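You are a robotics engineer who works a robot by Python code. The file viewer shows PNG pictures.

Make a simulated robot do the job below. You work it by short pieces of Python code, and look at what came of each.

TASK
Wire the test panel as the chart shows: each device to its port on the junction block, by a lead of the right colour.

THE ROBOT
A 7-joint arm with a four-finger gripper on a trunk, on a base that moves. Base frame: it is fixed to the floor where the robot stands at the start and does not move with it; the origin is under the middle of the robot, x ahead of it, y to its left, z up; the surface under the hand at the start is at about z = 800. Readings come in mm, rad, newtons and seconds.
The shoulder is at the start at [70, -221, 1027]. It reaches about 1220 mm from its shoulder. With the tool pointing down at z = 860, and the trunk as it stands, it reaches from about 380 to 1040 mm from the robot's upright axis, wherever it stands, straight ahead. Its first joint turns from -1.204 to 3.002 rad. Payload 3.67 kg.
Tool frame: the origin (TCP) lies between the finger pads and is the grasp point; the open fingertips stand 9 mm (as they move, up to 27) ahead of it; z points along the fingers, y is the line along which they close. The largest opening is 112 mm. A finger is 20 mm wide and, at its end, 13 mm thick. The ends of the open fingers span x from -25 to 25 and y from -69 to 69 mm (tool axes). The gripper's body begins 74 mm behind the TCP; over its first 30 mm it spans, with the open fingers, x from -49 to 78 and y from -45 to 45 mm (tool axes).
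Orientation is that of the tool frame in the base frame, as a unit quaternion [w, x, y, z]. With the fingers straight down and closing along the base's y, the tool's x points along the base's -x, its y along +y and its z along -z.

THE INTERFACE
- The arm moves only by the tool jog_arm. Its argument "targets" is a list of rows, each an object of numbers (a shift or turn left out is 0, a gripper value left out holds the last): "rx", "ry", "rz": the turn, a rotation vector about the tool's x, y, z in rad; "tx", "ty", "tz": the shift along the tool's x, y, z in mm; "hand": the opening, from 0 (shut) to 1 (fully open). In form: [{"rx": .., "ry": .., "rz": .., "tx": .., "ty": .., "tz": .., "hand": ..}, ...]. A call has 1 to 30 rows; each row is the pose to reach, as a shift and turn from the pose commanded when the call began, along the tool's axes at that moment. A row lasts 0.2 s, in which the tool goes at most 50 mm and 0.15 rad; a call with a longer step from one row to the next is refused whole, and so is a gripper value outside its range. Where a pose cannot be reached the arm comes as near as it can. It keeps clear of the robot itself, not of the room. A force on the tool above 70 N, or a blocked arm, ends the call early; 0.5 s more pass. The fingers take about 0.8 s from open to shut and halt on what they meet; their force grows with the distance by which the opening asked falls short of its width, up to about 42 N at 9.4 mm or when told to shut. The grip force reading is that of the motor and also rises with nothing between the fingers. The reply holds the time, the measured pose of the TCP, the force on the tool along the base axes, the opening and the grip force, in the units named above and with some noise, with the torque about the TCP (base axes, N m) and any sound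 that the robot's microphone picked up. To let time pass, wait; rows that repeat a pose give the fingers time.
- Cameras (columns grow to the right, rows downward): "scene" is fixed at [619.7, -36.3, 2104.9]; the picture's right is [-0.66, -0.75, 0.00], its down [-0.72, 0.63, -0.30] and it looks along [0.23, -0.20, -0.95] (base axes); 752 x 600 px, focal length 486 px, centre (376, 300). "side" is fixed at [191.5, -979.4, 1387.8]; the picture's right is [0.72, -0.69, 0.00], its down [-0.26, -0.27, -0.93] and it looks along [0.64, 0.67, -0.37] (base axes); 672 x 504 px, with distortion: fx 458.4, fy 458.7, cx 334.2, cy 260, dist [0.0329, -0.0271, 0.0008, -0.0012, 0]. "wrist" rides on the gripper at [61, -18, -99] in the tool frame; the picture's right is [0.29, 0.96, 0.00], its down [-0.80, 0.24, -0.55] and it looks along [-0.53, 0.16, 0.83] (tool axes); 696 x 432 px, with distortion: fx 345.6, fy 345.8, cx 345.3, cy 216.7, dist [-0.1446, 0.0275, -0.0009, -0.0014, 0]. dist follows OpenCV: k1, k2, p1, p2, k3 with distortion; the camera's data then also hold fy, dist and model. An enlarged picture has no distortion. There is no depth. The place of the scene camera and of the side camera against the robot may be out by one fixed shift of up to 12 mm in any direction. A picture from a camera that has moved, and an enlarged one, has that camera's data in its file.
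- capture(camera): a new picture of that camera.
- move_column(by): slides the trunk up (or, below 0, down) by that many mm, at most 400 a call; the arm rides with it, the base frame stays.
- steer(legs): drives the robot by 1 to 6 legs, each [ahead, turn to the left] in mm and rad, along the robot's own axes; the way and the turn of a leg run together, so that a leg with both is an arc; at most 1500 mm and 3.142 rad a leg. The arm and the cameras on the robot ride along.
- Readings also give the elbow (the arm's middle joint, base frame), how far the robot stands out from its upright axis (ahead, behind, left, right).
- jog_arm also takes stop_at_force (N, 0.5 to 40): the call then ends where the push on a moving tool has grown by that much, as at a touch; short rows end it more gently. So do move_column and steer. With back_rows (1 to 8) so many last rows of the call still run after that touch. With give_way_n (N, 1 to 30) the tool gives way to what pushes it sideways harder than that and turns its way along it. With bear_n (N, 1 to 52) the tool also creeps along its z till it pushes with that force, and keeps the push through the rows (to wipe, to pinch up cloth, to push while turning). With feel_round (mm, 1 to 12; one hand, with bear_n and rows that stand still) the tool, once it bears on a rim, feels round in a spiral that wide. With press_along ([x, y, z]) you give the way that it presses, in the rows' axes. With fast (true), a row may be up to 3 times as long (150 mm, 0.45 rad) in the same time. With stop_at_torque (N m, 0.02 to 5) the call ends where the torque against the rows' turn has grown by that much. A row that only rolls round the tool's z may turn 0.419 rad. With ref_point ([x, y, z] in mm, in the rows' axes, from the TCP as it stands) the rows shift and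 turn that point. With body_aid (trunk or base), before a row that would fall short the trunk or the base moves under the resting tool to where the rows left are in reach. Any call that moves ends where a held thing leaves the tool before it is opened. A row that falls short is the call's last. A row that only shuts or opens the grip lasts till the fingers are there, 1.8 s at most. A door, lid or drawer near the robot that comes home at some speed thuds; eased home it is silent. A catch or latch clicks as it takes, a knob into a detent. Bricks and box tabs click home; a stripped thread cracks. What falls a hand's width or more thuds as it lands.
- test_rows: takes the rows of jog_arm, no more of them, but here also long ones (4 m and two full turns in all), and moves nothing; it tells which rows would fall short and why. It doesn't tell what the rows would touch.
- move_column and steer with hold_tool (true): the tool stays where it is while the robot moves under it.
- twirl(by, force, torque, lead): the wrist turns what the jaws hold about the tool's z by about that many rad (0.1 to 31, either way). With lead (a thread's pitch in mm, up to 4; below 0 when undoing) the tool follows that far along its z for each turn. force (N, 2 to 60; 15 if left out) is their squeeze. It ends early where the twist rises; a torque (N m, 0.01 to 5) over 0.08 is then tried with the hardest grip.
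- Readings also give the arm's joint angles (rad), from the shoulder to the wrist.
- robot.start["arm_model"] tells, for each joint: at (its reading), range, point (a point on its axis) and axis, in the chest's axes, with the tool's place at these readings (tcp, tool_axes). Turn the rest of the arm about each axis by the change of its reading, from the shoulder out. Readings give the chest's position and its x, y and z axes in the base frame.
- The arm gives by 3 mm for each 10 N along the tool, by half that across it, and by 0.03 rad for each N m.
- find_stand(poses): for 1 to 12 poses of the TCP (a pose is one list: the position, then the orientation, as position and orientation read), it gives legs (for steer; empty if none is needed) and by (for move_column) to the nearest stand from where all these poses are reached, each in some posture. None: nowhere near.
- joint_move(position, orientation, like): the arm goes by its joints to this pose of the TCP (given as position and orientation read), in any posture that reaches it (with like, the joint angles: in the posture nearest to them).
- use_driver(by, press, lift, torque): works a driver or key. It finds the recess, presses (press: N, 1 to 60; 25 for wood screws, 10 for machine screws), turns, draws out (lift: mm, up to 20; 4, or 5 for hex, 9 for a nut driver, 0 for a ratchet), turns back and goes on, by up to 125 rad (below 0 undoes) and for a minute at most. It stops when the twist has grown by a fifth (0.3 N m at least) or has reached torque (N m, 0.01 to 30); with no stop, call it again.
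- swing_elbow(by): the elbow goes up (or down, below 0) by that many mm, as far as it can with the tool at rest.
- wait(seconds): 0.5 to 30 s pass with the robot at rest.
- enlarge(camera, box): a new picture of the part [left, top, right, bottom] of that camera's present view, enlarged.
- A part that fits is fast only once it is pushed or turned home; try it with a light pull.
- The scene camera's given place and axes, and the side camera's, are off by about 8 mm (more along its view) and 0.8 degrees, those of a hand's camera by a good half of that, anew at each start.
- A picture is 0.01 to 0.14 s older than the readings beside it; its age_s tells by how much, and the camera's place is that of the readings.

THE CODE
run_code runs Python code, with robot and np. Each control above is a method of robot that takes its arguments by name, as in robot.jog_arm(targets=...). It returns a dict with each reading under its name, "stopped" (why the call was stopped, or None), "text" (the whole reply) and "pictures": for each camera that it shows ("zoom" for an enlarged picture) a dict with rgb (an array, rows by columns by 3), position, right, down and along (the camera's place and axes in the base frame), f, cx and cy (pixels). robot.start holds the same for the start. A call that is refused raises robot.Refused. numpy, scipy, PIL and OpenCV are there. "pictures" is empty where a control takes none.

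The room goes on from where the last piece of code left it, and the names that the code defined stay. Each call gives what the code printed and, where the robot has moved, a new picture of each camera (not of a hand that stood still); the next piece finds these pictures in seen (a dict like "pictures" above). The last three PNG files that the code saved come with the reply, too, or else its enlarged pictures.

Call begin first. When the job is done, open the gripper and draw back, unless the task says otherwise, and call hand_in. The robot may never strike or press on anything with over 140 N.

Request:
begin()

```text
The code runs in /workdir/runs/start0.
time: 0.0
position: [632.8, -173.9, 1362.4]
orientation: [-0.001, -0.001, 1.0, 0.0]
ft_force: [-0.3, -0.5, 0.5]
ft_torque: [0.04, 0.05, -0.01]
finger_gap: 112.0
grasp_force: 0.0
joint angles: [2.96, 0.297, 0.48, 1.464, -0.346, -1.644, 0.421]
elbow: [193.5, -355.4, 1515.9]
trunk travel left (down, up): [-475.0, 365.0]
robot x, y, heading: [0.4, 0.8, -0.0]
stands out: [684.0, 280.0, 300.0, 448.0]
chest position: [-0.1, -0.1, 1027.4]
chest axes: [[1.0, 0.0, -0.0001], [0.0, 1.0, 0.0003], [0.0001, -0.0003, 1.0]]
at 0 s; pictures: scene, wrist, side
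```

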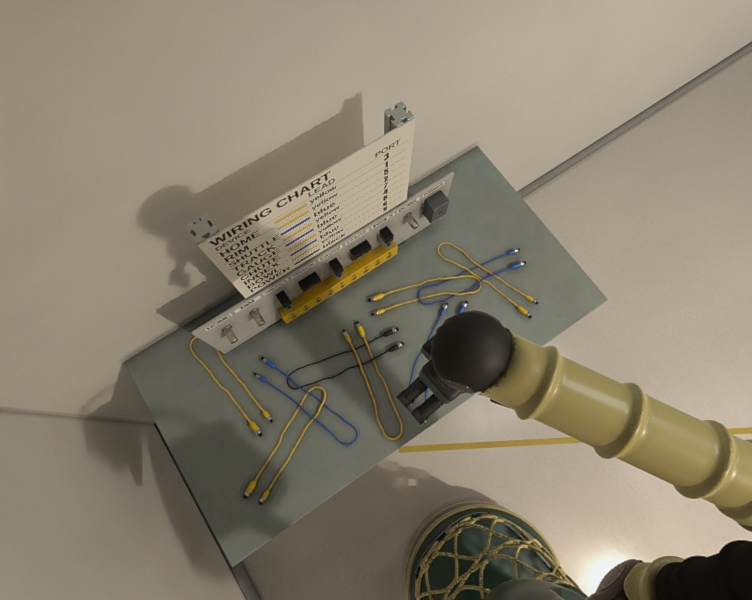

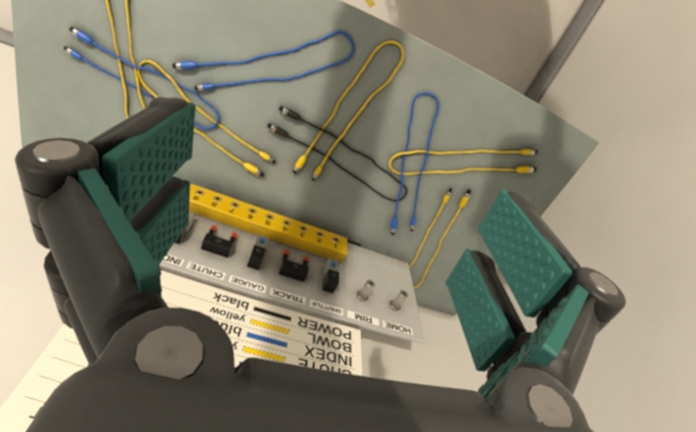

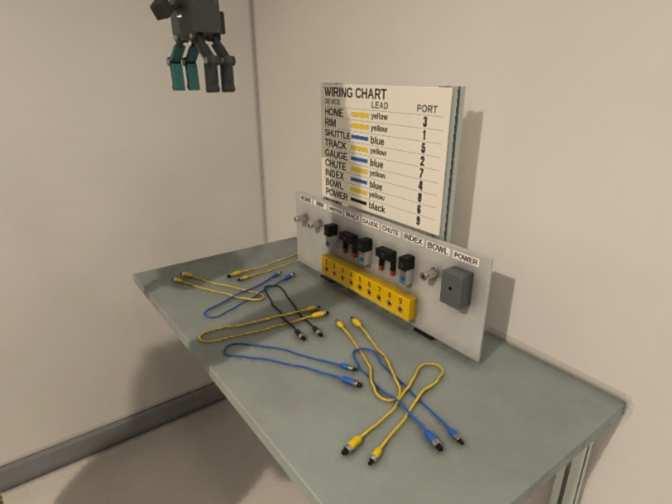

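```python
from PIL import Image
import cv2, json
print({k:v for k,v in robot.start.items() if k not in('pictures','text')})
def save(p,name): Image.fromarray(p['rgb']).save(name)
r=robot.enlarge(camera='side',box=[310,75,480,245]); save(r['pictures']['zoom'],'a.png')
r=robot.enlarge(camera='side',box=[285,180,500,350]); save(r['pictures']['zoom'],'b.png')
r=robot.enlarge(camera='scene',box=[170,170,560,520]); save(r['pictures']['zoom'],'c.png')
print({k:v for k,v in r['pictures']['zoom'].items() if k!='rgb'}, r['pictures']['zoom']['rgb'].shape)
```

```text
{'stopped': None, 'time': 0.0, 'position': [632.8, -173.9, 1362.4], 'orientation': [-0.001, -0.001, 1.0, 0.0], 'ft_force': [-0.3, -0.5, 0.5], 'ft_torque': [0.04, 0.05, -0.01], 'finger_gap': 112.0, 'grasp_force': 0.0, 'joint angles': [2.96, 0.297, 0.48, 1.464, -0.346, -1.644, 0.421], 'elbow': [193.5, -355.4, 1515.9], 'trunk travel left (down, up)': [-475.0, 365.0], 'robot x, y, heading': [0.4, 0.8, -0.0], 'stands out': [684.0, 280.0, 300.0, 448.0], 'chest position': [-0.1, -0.1, 1027.4], 'chest axes': [[1.0, 0.0, -0.0001], [0.0, 1.0, 0.0003], [0.0001, -0.0003, 1.0]], 'arm_model': {'at': [2.96008, 0.29636, 0.47979, 1.46398, -0.3461, -1.64358, 0.42132], 'range': [[-1.15192, 2.96706], [-0.40143, 2.56563], [-2.56563, 2.56563], [0.03491, 2.51327], [-2.86234, 2.86234], [-2.00713, 2.00713], [-3.00197, 3.00197]], 'point': [[69.9, -135.8, 0.1], [69.9, -221.1, 0.2], [96.8, -266.7, 146.9], [192.4, -356.7, 488.4], [335.0, -306.4, 533.8], [632.1, -173.3, 557.6], [632.1, -173.3, 502.6]], 'axis': [[0.0, -1.0, 0.0003], [0.9836, -0.0001, -0.1805], [0.1726, -0.2918, 0.9408], [-0.4072, 0.8485, 0.3379], [0.9102, 0.4078, 0.0728], [0.4089, -0.9126, 0.0005], [0.0003, -0.0004, -1.0]], 'slides': [False, False, False, False, False, False, False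], 'tcp': [632.1, -173.4, 336.1], 'tool_axes': [[-1.0, 0.0002, -0.0003], [0.0002, 1.0, -0.0004], [0.0003, -0.0004, -1.0]]}}
{'position': array([ 619.7,  -36.3, 2104.9]), 'right': array([-0.6603, -0.751 ,  0.    ]), 'down': array([-0.7164,  0.6298, -0.3004]), 'along': array([ 0.2256, -0.1983, -0.9538]), 'f': 833.8, 'cx': 394.9, 'cy': 222.9, 'age_s': 0.093} (600, 752, 3)
at 0 s; pictures: a.png, b.png, c.png
```

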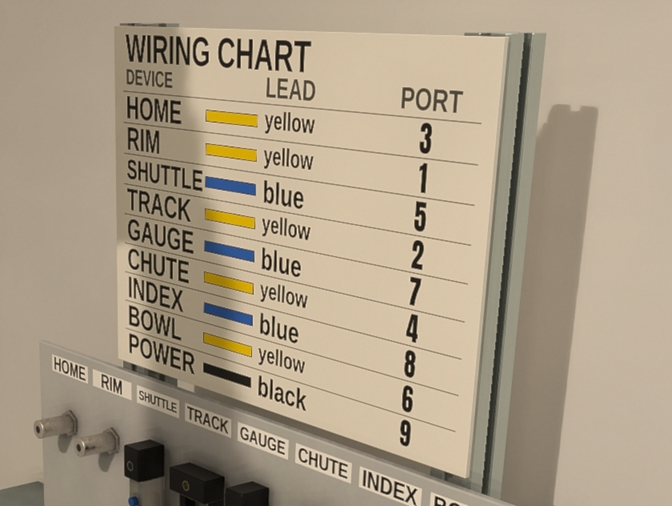

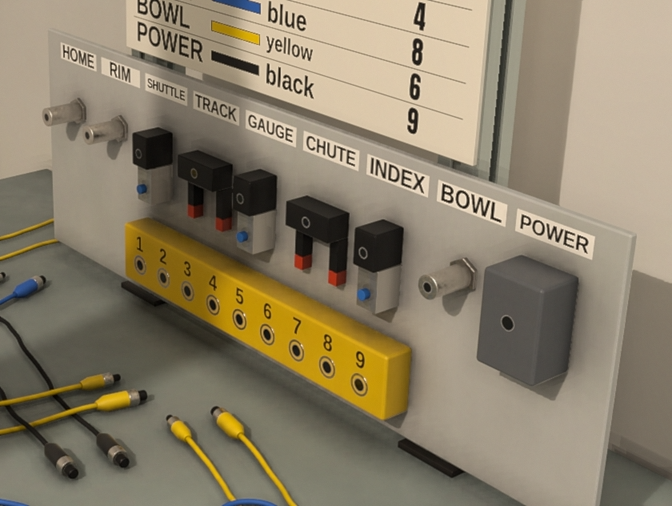

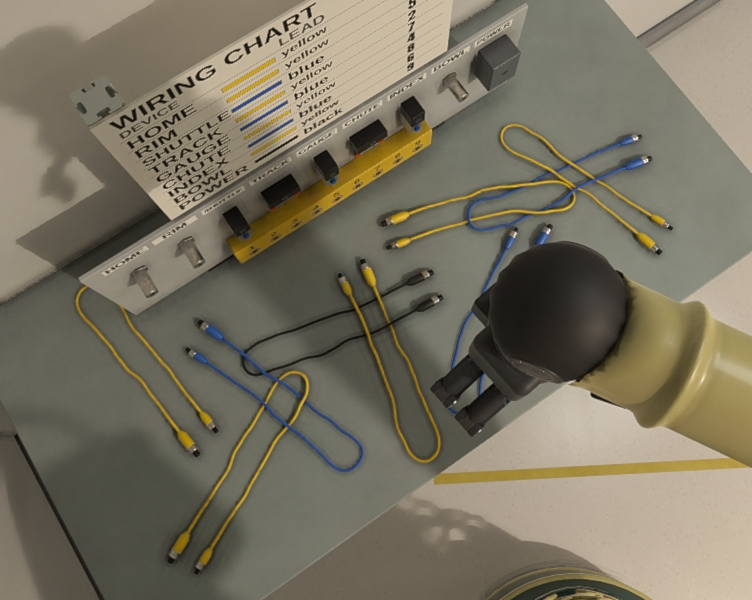

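```python
r=robot.enlarge(camera='side',box=[385,260,480,330]); save(r['pictures']['zoom'],'a.png')
r=robot.enlarge(camera='side',box=[330,400,480,490]); save(r['pictures']['zoom'],'b.png')
r=robot.enlarge(camera='side',box=[285,200,385,300]); save(r['pictures']['zoom'],'c.png')
```

```text
at 0 s; pictures: a.png, b.png, c.png
```

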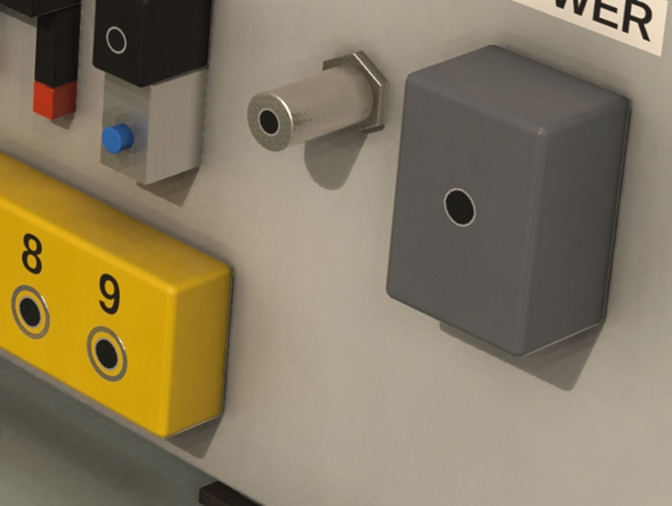

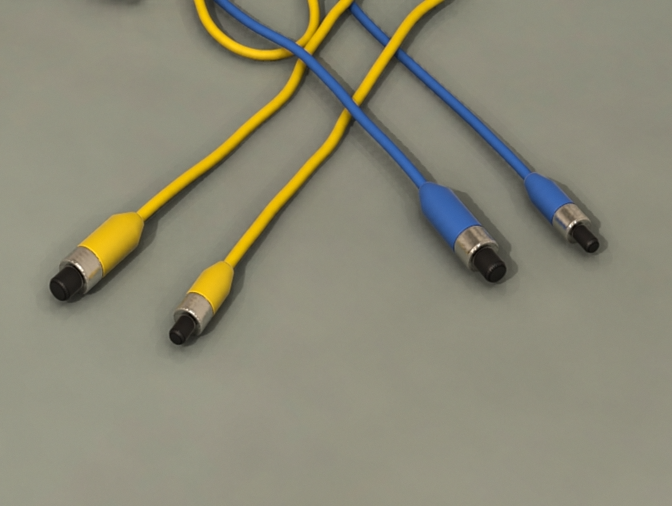

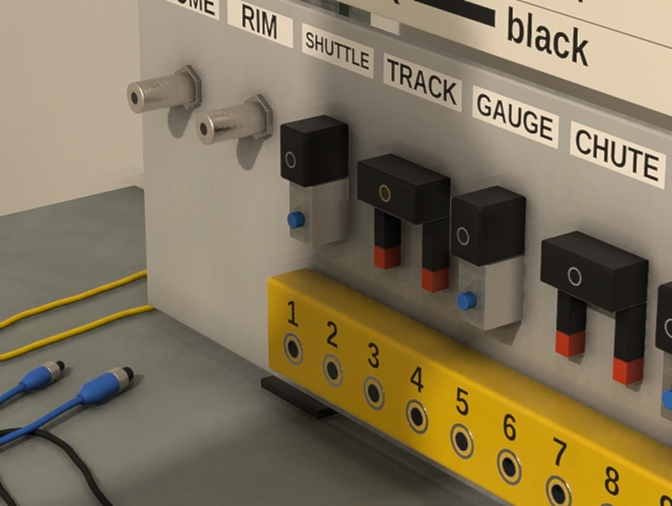

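```python
from scipy.spatial.transform import Rotation as Rot
np.set_printoptions(precision=2,suppress=True,linewidth=150)
def Kof(p):
    return np.array([[p['f'],0,p['cx']],[0,p.get('fy',p['f']),p['cy']],[0,0,1.]])
def ray(p,uv):
    d=p.get('dist',None)
    if d is not None:
        x,y=cv2.undistortPointsIter(np.array([[uv]],float),Kof(p),np.array(d,float),None,None,(3,100,1e-9))[0,0]
    else:
        x=(uv[0]-p['cx'])/p['f']; y=(uv[1]-p['cy'])/p.get('fy',p['f'])
    v=np.array(p['right'])*x+np.array(p['down'])*y+np.array(p['along'])
    return np.array(p['position'],float),v/np.linalg.norm(v)
def proj(p,P):
    P=np.atleast_2d(np.array(P,float))-np.array(p['position'])
    C=np.stack([P@p['right'],P@p['down'],P@p['along']],1)
    d=np.array(p.get('dist',[0,0,0,0,0]),float)
    return cv2.projectPoints(C,np.zeros(3),np.zeros(3),Kof(p),d)[0][:,0]
def onz(p,uv,z):
    o,v=ray(p,uv); return o+v*(z-o[2])/v[2]
def onplane(p,uv,P0,n):
    o,v=ray(p,uv); return o+v*((np.array(P0)-o)@n)/(v@n)
def tri(rs):
    A=np.zeros((3,3));b=np.zeros(3)
    for o,v in rs:
        M=np.eye(3)-np.outer(v,v);A+=M;b+=M@o
    P=np.linalg.solve(A,b)
    return P,[round(float(np.linalg.norm(np.cross(P-o,v))),2) for o,v in rs]
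S0=robot.start['pictures']
for k in S0: print(k,{a:b for a,b in S0[k].items() if a!='rgb'})
sc=S0['scene'];sd=S0['side'];wr=S0['wrist']
for n,a,b in [('port1',(294,316),(326.5,269.5)),('port9',(388,255.5),(400,309.5)),('panelTL',(192,335),(297,191)),('panelTR',(454,171),(492,259)),('chartTL',(198,244),(322,84)),('chartTR',(415,120),(453,87)),('tableNR',(607,299),(340,520)),('tableFR',(478,146),(628,402)),('tableNL',(233,567),(134,274))]:
    print(n,*tri([ray(sc,a),ray(sd,b)]))
for uv in [(607,299),(478,146),(233,567),(123,362)]: print(onz(sc,uv,800))
```

```text
scene {'position': array([ 619.7,  -36.3, 2104.9]), 'right': array([-0.66, -0.75,  0.  ]), 'down': array([-0.72,  0.63, -0.3 ]), 'along': array([ 0.23, -0.2 , -0.95]), 'f': 486.4, 'cx': 376.0, 'cy': 300.0, 'age_s': 0.093}
wrist {'position': array([ 570. , -191.9, 1461.3]), 'right': array([-0.29,  0.96, -0.  ]), 'down': array([0.8 , 0.24, 0.55]), 'along': array([ 0.53,  0.16, -0.83]), 'f': 345.6, 'cx': 345.3, 'cy': 216.7, 'fy': 345.8, 'dist': array([-0.14,  0.03, -0.  , -0.  ,  0.  ]), 'model': 'radial', 'age_s': 0.057}
side {'position': array([ 191.5, -979.4, 1387.8]), 'right': array([ 0.72, -0.69,  0.  ]), 'down': array([-0.26, -0.27, -0.93]), 'along': array([ 0.64,  0.67, -0.37]), 'f': 458.4, 'cx': 334.2, 'cy': 260.0, 'fy': 458.7, 'dist': array([ 0.03, -0.03,  0.  , -0.  ,  0.  ]), 'model': 'radial', 'age_s': 0.04}
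port1 [1011.78  -96.3   875.12] [8.9, 8.9]
port9 [ 976.16 -393.37  875.83] [10.01, 10.01]
panelTL [1071.23  106.98 1056.34] [4.52, 4.52]
panelTR [ 979.27 -602.67 1066.5 ] [11.34, 11.34]
chartTL [1056.58  -29.9  1366.28] [5.23, 5.23]
chartTR [ 999.17 -461.69 1367.89] [4.51, 4.51]
tableNR [ 487.63 -716.82  909.66] [28.29, 28.29]
tableFR [1081.47 -854.9   822.75] [10.07, 10.07]
tableNL [646.15 390.03 814.61] [4.38, 4.38]
[ 501.26 -797.81  800.  ]
[1096.8  -879.99  800.  ]
[650.58 393.19 800.  ]
[1248.07  322.26  800.  ]
at 0 s; pictures: none, as the robot has not moved
```

```python
class St: pass
G=St(); G.last=robot.start; G.hand=1.0
def Rq(q): return Rot.from_quat([q[1],q[2],q[3],q[0]])
def qR(R):
    q=R.as_quat(); return [float(q[3]),float(q[0]),float(q[1]),float(q[2])]
def cur():
    return np.array(G.last['position'],float),Rq(G.last['orientation'])
def brief(r):
    print('t',r['time'],'pos',r['position'],'q',r['orientation'],'F',r['ft_force'],'gap',r['finger_gap'],'gf',r['grasp_force'],'stop',r['stopped'])
def jog(rows,**kw):
    r=robot.jog_arm(targets=rows,**kw); G.last=r
    for x in rows:
        if 'hand' in x: G.hand=x['hand']
    return r
def row(dp,rv,hand=None):
    d=dict(tx=float(dp[0]),ty=float(dp[1]),tz=float(dp[2]),rx=float(rv[0]),ry=float(rv[1]),rz=float(rv[2]))
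    if hand is not None: d['hand']=float(hand)
    return d
def rows_to(P,R=None,step=35,astep=0.11,hand=None):
    p0,R0=cur()
    if R is None: R=R0
    dp=R0.inv().apply(np.array(P,float)-p0); rv=(R0.inv()*R).as_rotvec()
    n=int(max(1,np.ceil(np.linalg.norm(dp)/step),np.ceil(np.linalg.norm(rv)/astep)))
    return [row(dp*(i+1)/n,rv*(i+1)/n,hand) for i in range(n)]
def goto(P,R=None,step=35,astep=0.11,hand=None,quiet=False,**kw):
    if R is None: R=cur()[1]
    for it in range(10):
        rows=rows_to(P,R,step,astep,hand)
        r=jog(rows[:30],**kw)
        if len(rows)<=30 or r['stopped']: break
    p,Rm=cur(); e=np.linalg.norm(p-P); ea=(Rm.inv()*R).magnitude()
    if not quiet or r['stopped'] or e>3 or ea>0.02:
        brief(r); print('   err',round(e,1),round(ea,4),'J',r['joint angles'])
    return r
def grip(h,n=1):
    return jog([dict(hand=float(h))]*n)
def Rdown(yaw,tilt=0.0):
    # fingers down, tool -x along heading yaw; tilt>0 leans the fingers toward the heading
    return Rot.from_euler('z',yaw)*Rot.from_euler('y',-tilt)*Rot.from_euler('y',np.pi)
def zoom(cam,box,name=None):
    r=robot.enlarge(camera=cam,box=[int(b) for b in box]); p=r['pictures']['zoom']
    if name: save(p,name)
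    return p
def cap(cam='wrist'):
    r=robot.capture(camera=cam); return r['pictures'][cam]
r=goto([633,-174,1200],Rdown(0),hand=15/112)
print(r['text'])
r=grip(15/112,3); brief(r)
uv=proj(sd,[633,-174,1290])[0]
p=zoom('side',[uv[0]-90,uv[1]-90,uv[0]+90,uv[1]+90],'a.png')
r=robot.capture(camera='wrist'); print(r.keys()); print(r['text'])
```

```text
t 1.6 pos [631.2, -173.2, 1200.2] q [-0.001, -0.001, 1.0, -0.001] F [0.1, 0.3, -0.6] gap 15.3 gf 0.0 stop None
   err 2.0 0.0035 J [2.791, 0.543, 0.705, 1.775, -0.639, -1.461, 0.71]
time: 1.6
position: [631.2, -173.2, 1200.2]
orientation: [-0.001, -0.001, 1.0, -0.001]
ft_force: [0.1, 0.3, -0.6]
ft_torque: [0.03, 0.02, -0.01]
finger_gap: 15.3
grasp_force: 0.0
joint angles: [2.791, 0.543, 0.705, 1.775, -0.639, -1.461, 0.71]
elbow: [250.7, -467.9, 1445.4]
joints allow a turn about the tool's z of: [2.443, -4.014]
trunk travel left (down, up): [-475.0, 365.0]
robot x, y, heading: [0.4, 0.8, -0.0]
stands out: [690.0, 280.0, 300.0, 567.0]
chest position: [-0.1, -0.4, 1027.1]
chest axes: [[1.0, -0.0001, -0.0001], [0.0001, 1.0, 0.0006], [0.0001, -0.0006, 1.0]]
t 2.3 pos [631.4, -173.0, 1200.4] q [-0.002, -0.001, 1.0, 0.0] F [0.4, 0.6, 0.1] gap 15.3 gf 0.0 stop None
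dict_keys(['stopped', 'text', 'taken', 'pictures'])
taken
at 2 s; pictures: scene, wrist, side, a.png
```

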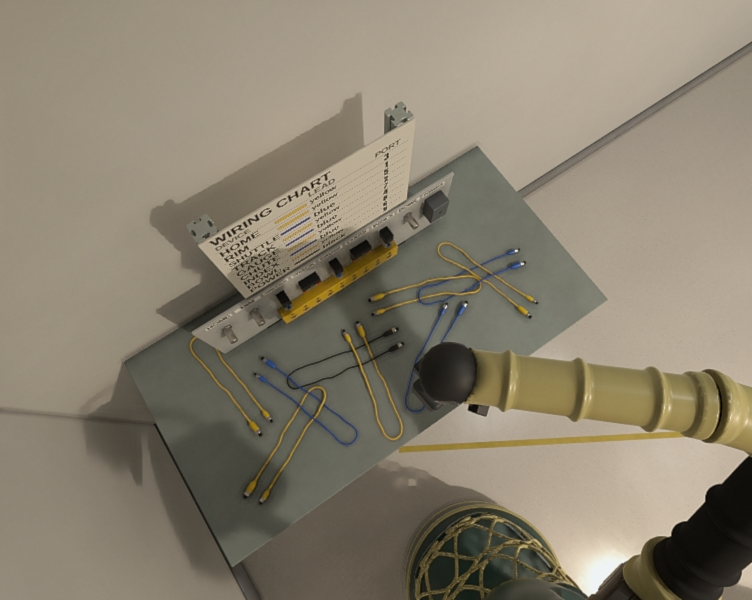

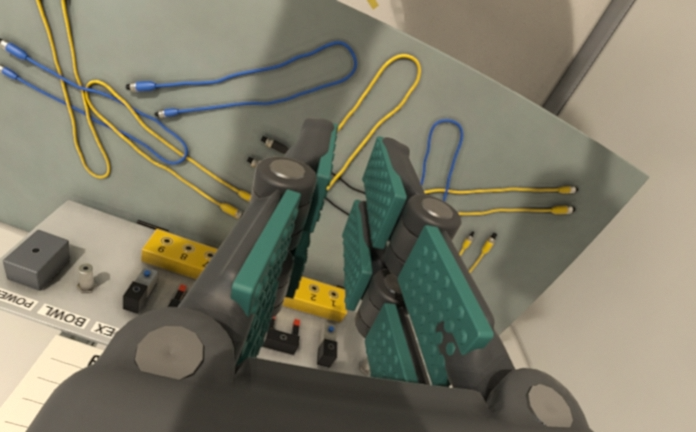

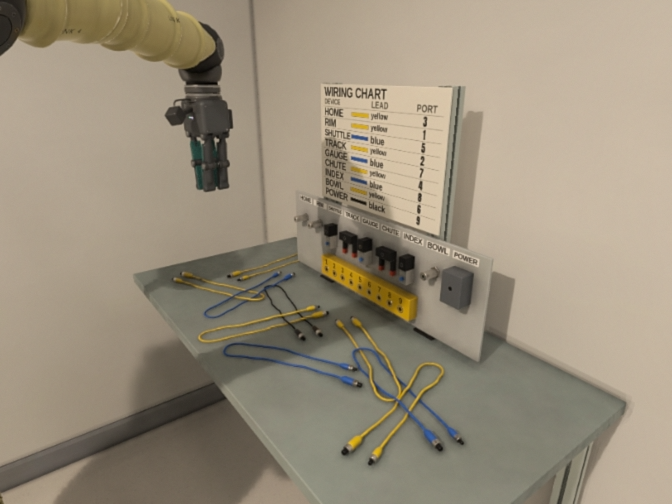

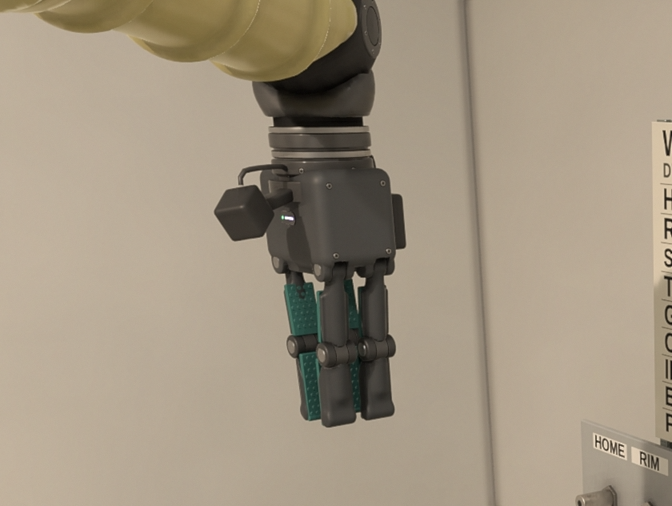

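```python
r=grip(1.0); 
r=robot.steer(legs=[[160,0]]); G.last=r; print(r['text'])
r=robot.move_column(by=150,hold_tool=True); G.last=r; print(r['text'])
```

```text
time: 4.9
position: [792.1, -175.2, 1202.5]
orientation: [0.0, 0.0, 1.0, 0.0]
ft_force: [0.0, -0.2, -0.4]
ft_torque: [-0.03, -0.04, -0.02]
finger_gap: 112.0
grasp_force: 0.0
joint angles: [2.791, 0.543, 0.703, 1.773, -0.637, -1.459, 0.709]
elbow: [414.3, -470.9, 1446.0]
trunk travel left (down, up): [-475.0, 365.0]
robot x, y, heading: [163.3, -1.2, -0.0]
stands out: [689.0, 280.0, 300.0, 567.0]
chest position: [160.2, -0.7, 1025.9]
chest axes: [[1.0, -0.0015, 0.0008], [0.0015, 1.0, 0.0002], [-0.0008, -0.0002, 1.0]]
time: 7.9
position: [792.3, -174.9, 1200.4]
orientation: [-0.001, 0.0, 1.0, 0.0]
ft_force: [-0.8, 0.2, 0.5]
ft_torque: [0.01, 0.0, 0.04]
finger_gap: 112.0
grasp_force: 0.1
joint angles: [2.693, 0.564, 0.625, 1.97, -0.761, -1.203, 0.791]
elbow: [451.0, -484.8, 1570.3]
trunk travel left (down, up): [-625.0, 215.0]
robot x, y, heading: [158.6, 1.2, -0.002]
stands out: [696.0, 280.0, 300.0, 576.0]
chest position: [161.3, -0.2, 1176.4]
chest axes: [[1.0, -0.0014, -0.0002], [0.0014, 1.0, 0.0005], [0.0002, -0.0005, 1.0]]
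at 8 s; pictures: scene, wrist, side
```

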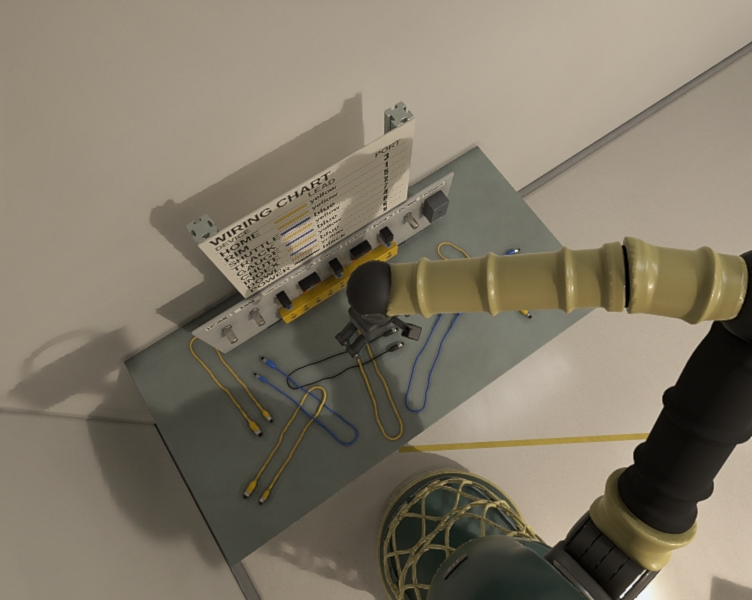

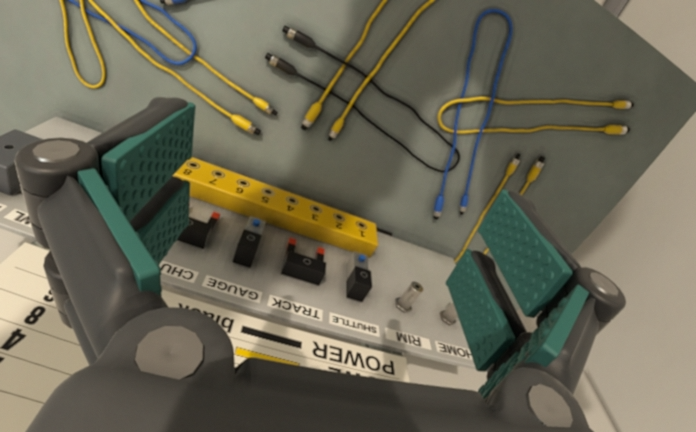

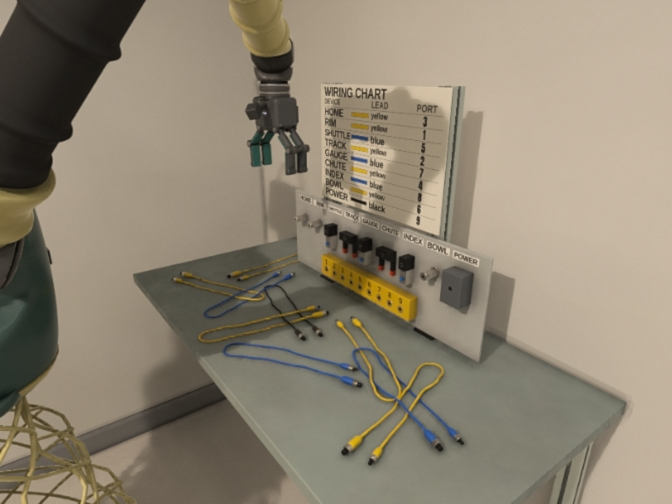

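```python
np.set_printoptions(precision=4,suppress=True,linewidth=150)
for i in range(5):
    r=robot.wait(seconds=0.5); G.last=r; p=cap()
    print(r['position'],r['orientation'],p['position'],p['right'],p['along'])
print(p['dist'])
YAW=-0.125
r=goto([810,-230,1000],Rdown(YAW,0.6))
```

```text
[792.7, -174.6, 1200.6] [-0.001, 0.0, 1.0, 0.0] [ 730.9 -193.5 1300.6] [-0.2861  0.9581  0.0009] [ 0.5309  0.1594 -0.8323]
[792.7, -174.6, 1200.7] [-0.001, 0.0, 1.0, 0.0] [ 730.9 -193.4 1300.7] [-0.2862  0.9581  0.0009] [ 0.531   0.1594 -0.8323]
[792.7, -174.6, 1200.8] [-0.001, 0.0, 1.0, 0.0] [ 730.9 -193.4 1300.8] [-0.2861  0.9581  0.0009] [ 0.531   0.1594 -0.8323]
[792.7, -174.6, 1200.8] [-0.001, 0.0, 1.0, 0.0] [ 730.9 -193.4 1300.8] [-0.2861  0.9581  0.0009] [ 0.531   0.1594 -0.8323]
[792.7, -174.6, 1200.8] [-0.001, 0.0, 1.0, 0.001] [ 730.9 -193.4 1300.8] [-0.2861  0.9581  0.0009] [ 0.531   0.1594 -0.8323]
[-0.1446  0.0275 -0.0009 -0.0014  0.    ]
t 12.9 pos [810.0, -231.0, 1001.9] q [0.297, 0.058, 0.953, -0.021] F [0.3, -0.1, 0.2] gap 112.0 gf 0.0 stop None
   err 2.1 0.0074 J [2.594, 0.499, 0.316, 2.351, -2.114, -0.668, 1.979]
at 13 s; pictures: scene, wrist, side
```

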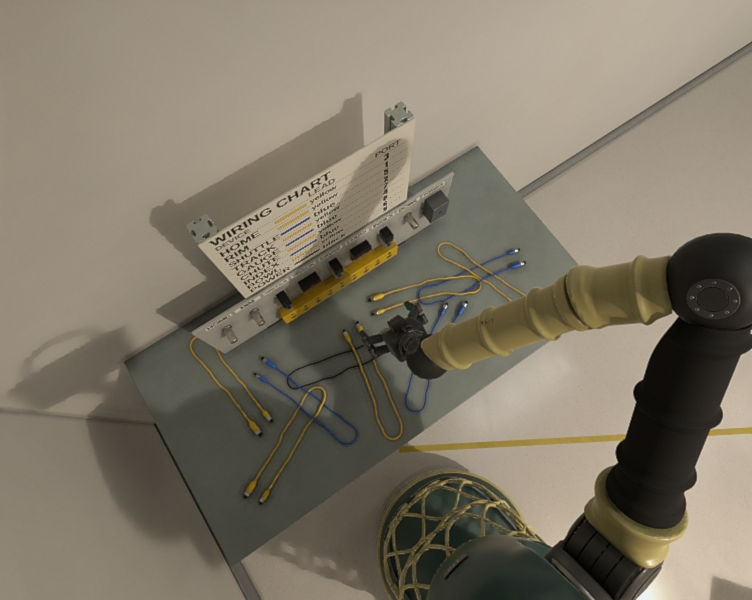

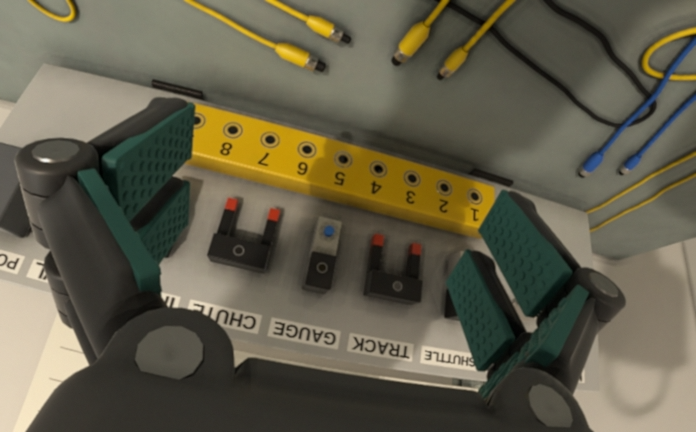

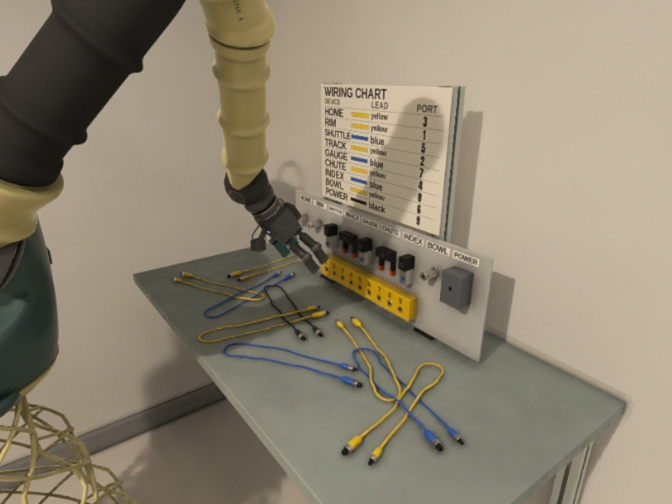

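```python
V=[]
def survey(P,R):
    r=goto(P,R,quiet=True)
    if r['stopped']: raise Exception(r['stopped'])
    r=robot.wait(seconds=0.5); G.last=r
    p=cap(); z=zoom('wrist',[170,90,530,330])
    V.append(dict(full=p,z=z,r={k:r[k] for k in('position','orientation','joint angles')}))
    Rm=Rq(r['orientation'])
    print(len(V)-1,r['position'],r['joint angles'],Rm.inv().apply(p['position']-np.array(r['position'])).round(2))
survey([810,-230,1000],Rdown(YAW,0.6))
survey([850,-120,980],Rdown(YAW,0.6))
survey([880,10,990],Rdown(YAW,0.7))
survey([870,-20,990],Rdown(YAW-0.5,0.6))
survey([860,-170,960],Rdown(YAW-0.5,0.6))
survey([860,-300,980],Rdown(YAW,0.5))
survey([830,-420,990],Rdown(YAW,0.7))
survey([830,-480,990],Rdown(YAW+0.4,0.6))
survey([850,-330,960],Rdown(YAW+0.5,0.6))
def mont(ims,name,cols=3,scale=1.0):
    ims=[cv2.resize(i,None,fx=scale,fy=scale,interpolation=cv2.INTER_AREA if scale<1 else cv2.INTER_CUBIC) for i in ims]
    h=max(i.shape[0] for i in ims);w=max(i.shape[1] for i in ims)
    rows=(len(ims)+cols-1)//cols
    M=np.zeros((rows*h,cols*w,3),np.uint8)
    for k,i in enumerate(ims): M[(k//cols)*h:(k//cols)*h+i.shape[0],(k%cols)*w:(k%cols)*w+i.shape[1]]=i
    Image.fromarray(M).save(name)
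mont([v['z']['rgb'] for v in V],'a.png',3,0.75)
```

```text
0 [810.5, -228.5, 1000.8] [2.59, 0.499, 0.316, 2.346, -2.107, -0.66, 1.974] [ 61.57 -19.06 -99.41]
1 [848.3, -120.5, 979.4] [2.436, 0.326, 0.499, 2.229, -2.03, -0.719, 2.08] [ 60.55 -18.2  -99.23]
t 17.7 pos [882.2, 11.9, 988.7] q [0.344, 0.057, 0.937, -0.024] F [0.9, 0.4, 0.2] gap 112.0 gf 0.2 stop None
   err 3.2 0.0072 J [2.363, 0.105, 0.651, 2.084, -1.972, -0.822, 2.183]
2 [882.1, 11.6, 988.7] [2.363, 0.106, 0.651, 2.086, -1.979, -0.822, 2.185] [ 60.68 -19.81 -99.32]
3 [870.6, -22.7, 989.4] [2.354, 0.082, 0.672, 1.995, -1.559, -0.998, 2.292] [ 60.38 -17.01 -98.96]
4 [860.4, -168.8, 960.2] [2.388, 0.271, 0.48, 2.142, -1.789, -0.904, 2.325] [ 59.59 -19.8  -99.38]
5 [859.5, -300.4, 979.8] [2.569, 0.552, 0.204, 2.182, -1.883, -0.511, 1.62] [  60.13  -19.67 -100.2 ]
6 [830.4, -420.6, 990.2] [2.744, 0.864, 0.016, 2.264, -2.316, -0.6, 1.676] [  60.11  -18.48 -100.45]
7 [828.8, -477.8, 990.7] [2.765, 0.592, -0.311, 2.108, -2.201, 0.087, 1.318] [  59.57  -18.5  -100.17]
t 32.4 pos [852.5, -332.1, 959.2] q [0.29, -0.18, 0.938, 0.054] F [0.4, -0.1, 0.4] gap 112.0 gf 0.0 stop None
   err 3.4 0.0046 J [2.608, 0.639, 0.028, 2.176, -2.258, -0.159, 1.395]
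8 [852.5, -332.2, 959.1] [2.608, 0.639, 0.028, 2.176, -2.258, -0.159, 1.395] [  60.78  -17.55 -100.61]
at 33 s; pictures: scene, wrist, side, a.png
```

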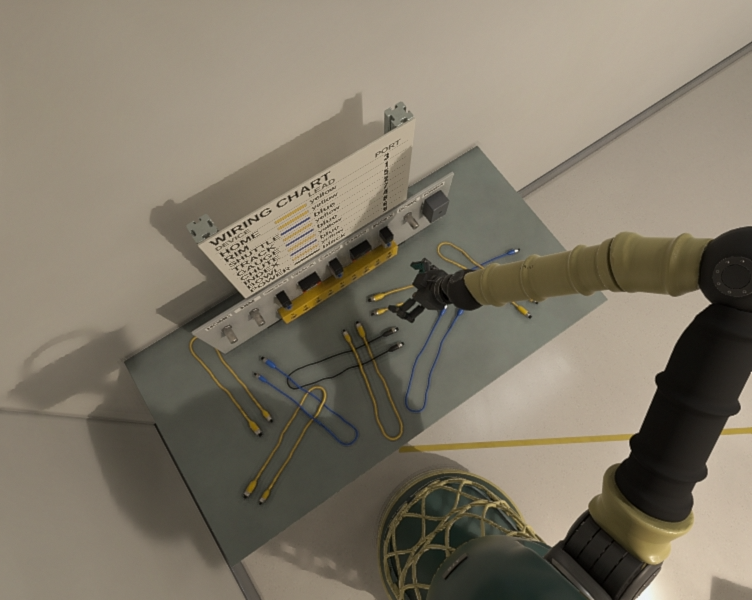

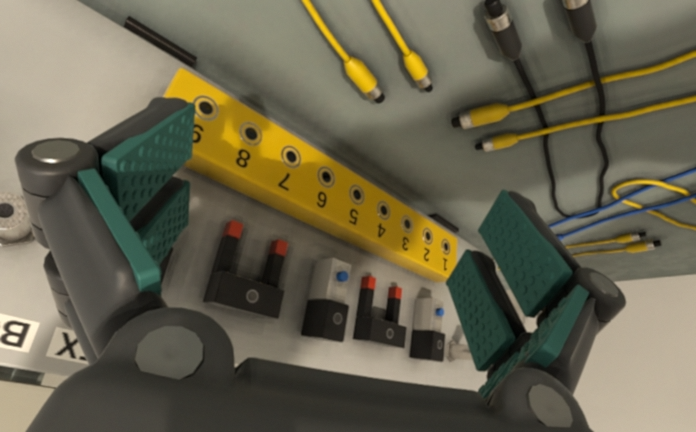

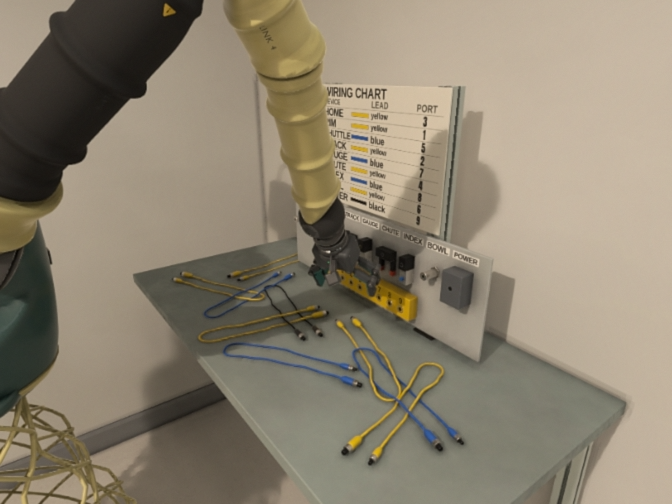

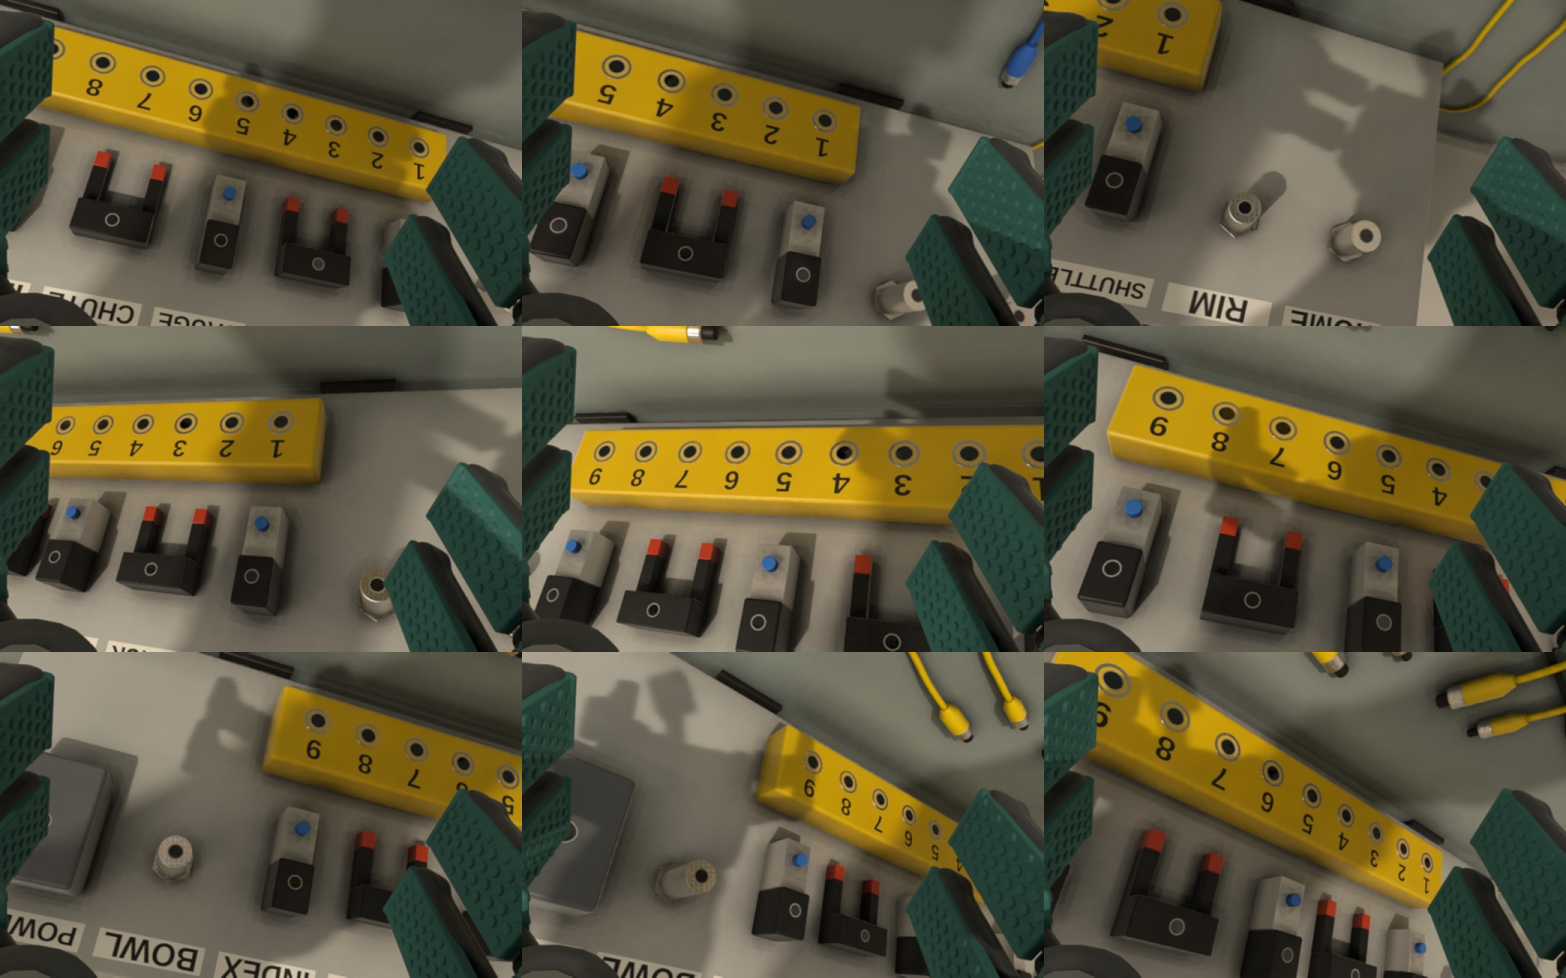

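```python
survey([820,-470,990],Rdown(YAW-0.45,0.6))
survey([820,-540,990],Rdown(YAW,0.6))
survey([810,-580,1010],Rdown(YAW+0.35,0.4))
survey([850,-480,1010],Rdown(YAW,0.1))
survey([870,-330,930],Rdown(YAW,0.1))
survey([890,-180,920],Rdown(YAW,0.1))
survey([890,-180,1020],Rdown(YAW,0.1))
survey([920,0,1010],Rdown(YAW,0.1))
survey([890,-20,1000],Rdown(YAW+0.45,0.5))
mont([v['z']['rgb'] for v in V[9:]],'a.png',3,0.75)
```

```text
t 35.2 pos [816.3, -469.1, 989.4] q [0.281, 0.273, 0.917, -0.081] F [-0.6, -1.2, 1.1] gap 112.0 gf 0.0 stop None
   err 3.9 0.0086 J [2.731, 0.766, 0.003, 2.215, -2.016, -0.752, 1.866]
9 [816.1, -469.0, 991.5] [2.733, 0.764, 0.003, 2.215, -2.014, -0.752, 1.864] [ 60.62 -18.61 -98.98]
10 [820.4, -539.9, 989.0] [2.847, 0.757, -0.279, 2.115, -1.965, -0.276, 1.293] [ 60.43 -18.4  -99.25]
11 [810.7, -579.8, 1009.9] [2.557, 0.211, -0.656, 1.948, -2.096, 0.581, 1.391] [ 61.07 -18.28 -99.14]
12 [850.3, -479.9, 1009.7] [2.328, -0.202, -0.745, 1.876, -2.168, 0.838, 2.101] [ 62.03 -18.82 -99.01]
13 [870.2, -327.8, 929.8] [2.346, -0.258, -0.431, 1.936, -2.206, 0.609, 2.34] [ 60.37 -19.52 -99.36]
t 45.6 pos [888.5, -182.2, 922.4] q [0.051, 0.061, 0.997, -0.002] F [-0.3, -0.1, 0.0] gap 112.0 gf 0.1 stop None
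   err 3.6 0.0042 J [2.414, -0.276, -0.134, 1.909, -2.522, 0.487, 2.815]
14 [888.5, -182.2, 922.4] [2.414, -0.274, -0.134, 1.909, -2.522, 0.485, 2.813] [ 60.48 -18.6  -99.65]
15 [892.5, -180.9, 1019.8] [2.566, -0.232, -0.099, 1.895, -2.728, 0.613, 2.986] [ 60.8  -18.87 -99.06]
t 48.3 pos [893.7, -171.7, 1018.9] q [0.049, 0.062, 0.997, -0.003] F [1.2, -0.9, -0.5] gap 112.0 gf 0.2 stop None
   err 173.9 0.002 J [2.56, -0.251, -0.094, 1.887, -2.721, 0.623, 3.0]
16 [893.6, -171.4, 1018.8] [2.56, -0.251, -0.094, 1.887, -2.721, 0.621, 3.0] [ 59.76 -17.8  -99.44]
t 50.6 pos [888.3, -17.5, 1000.0] q [0.243, -0.155, 0.957, 0.039] F [-0.1, -0.3, -0.2] gap 112.0 gf 0.0 stop None
   err 3.0 0.0049 J [2.592, -0.169, 0.25, 2.049, -2.45, 0.024, 2.436]
17 [888.3, -17.6, 1000.0] [2.59, -0.166, 0.25, 2.051, -2.452, 0.024, 2.436] [  60.67  -18.56 -101.06]
at 51 s; pictures: scene, wrist, side, a.png
```

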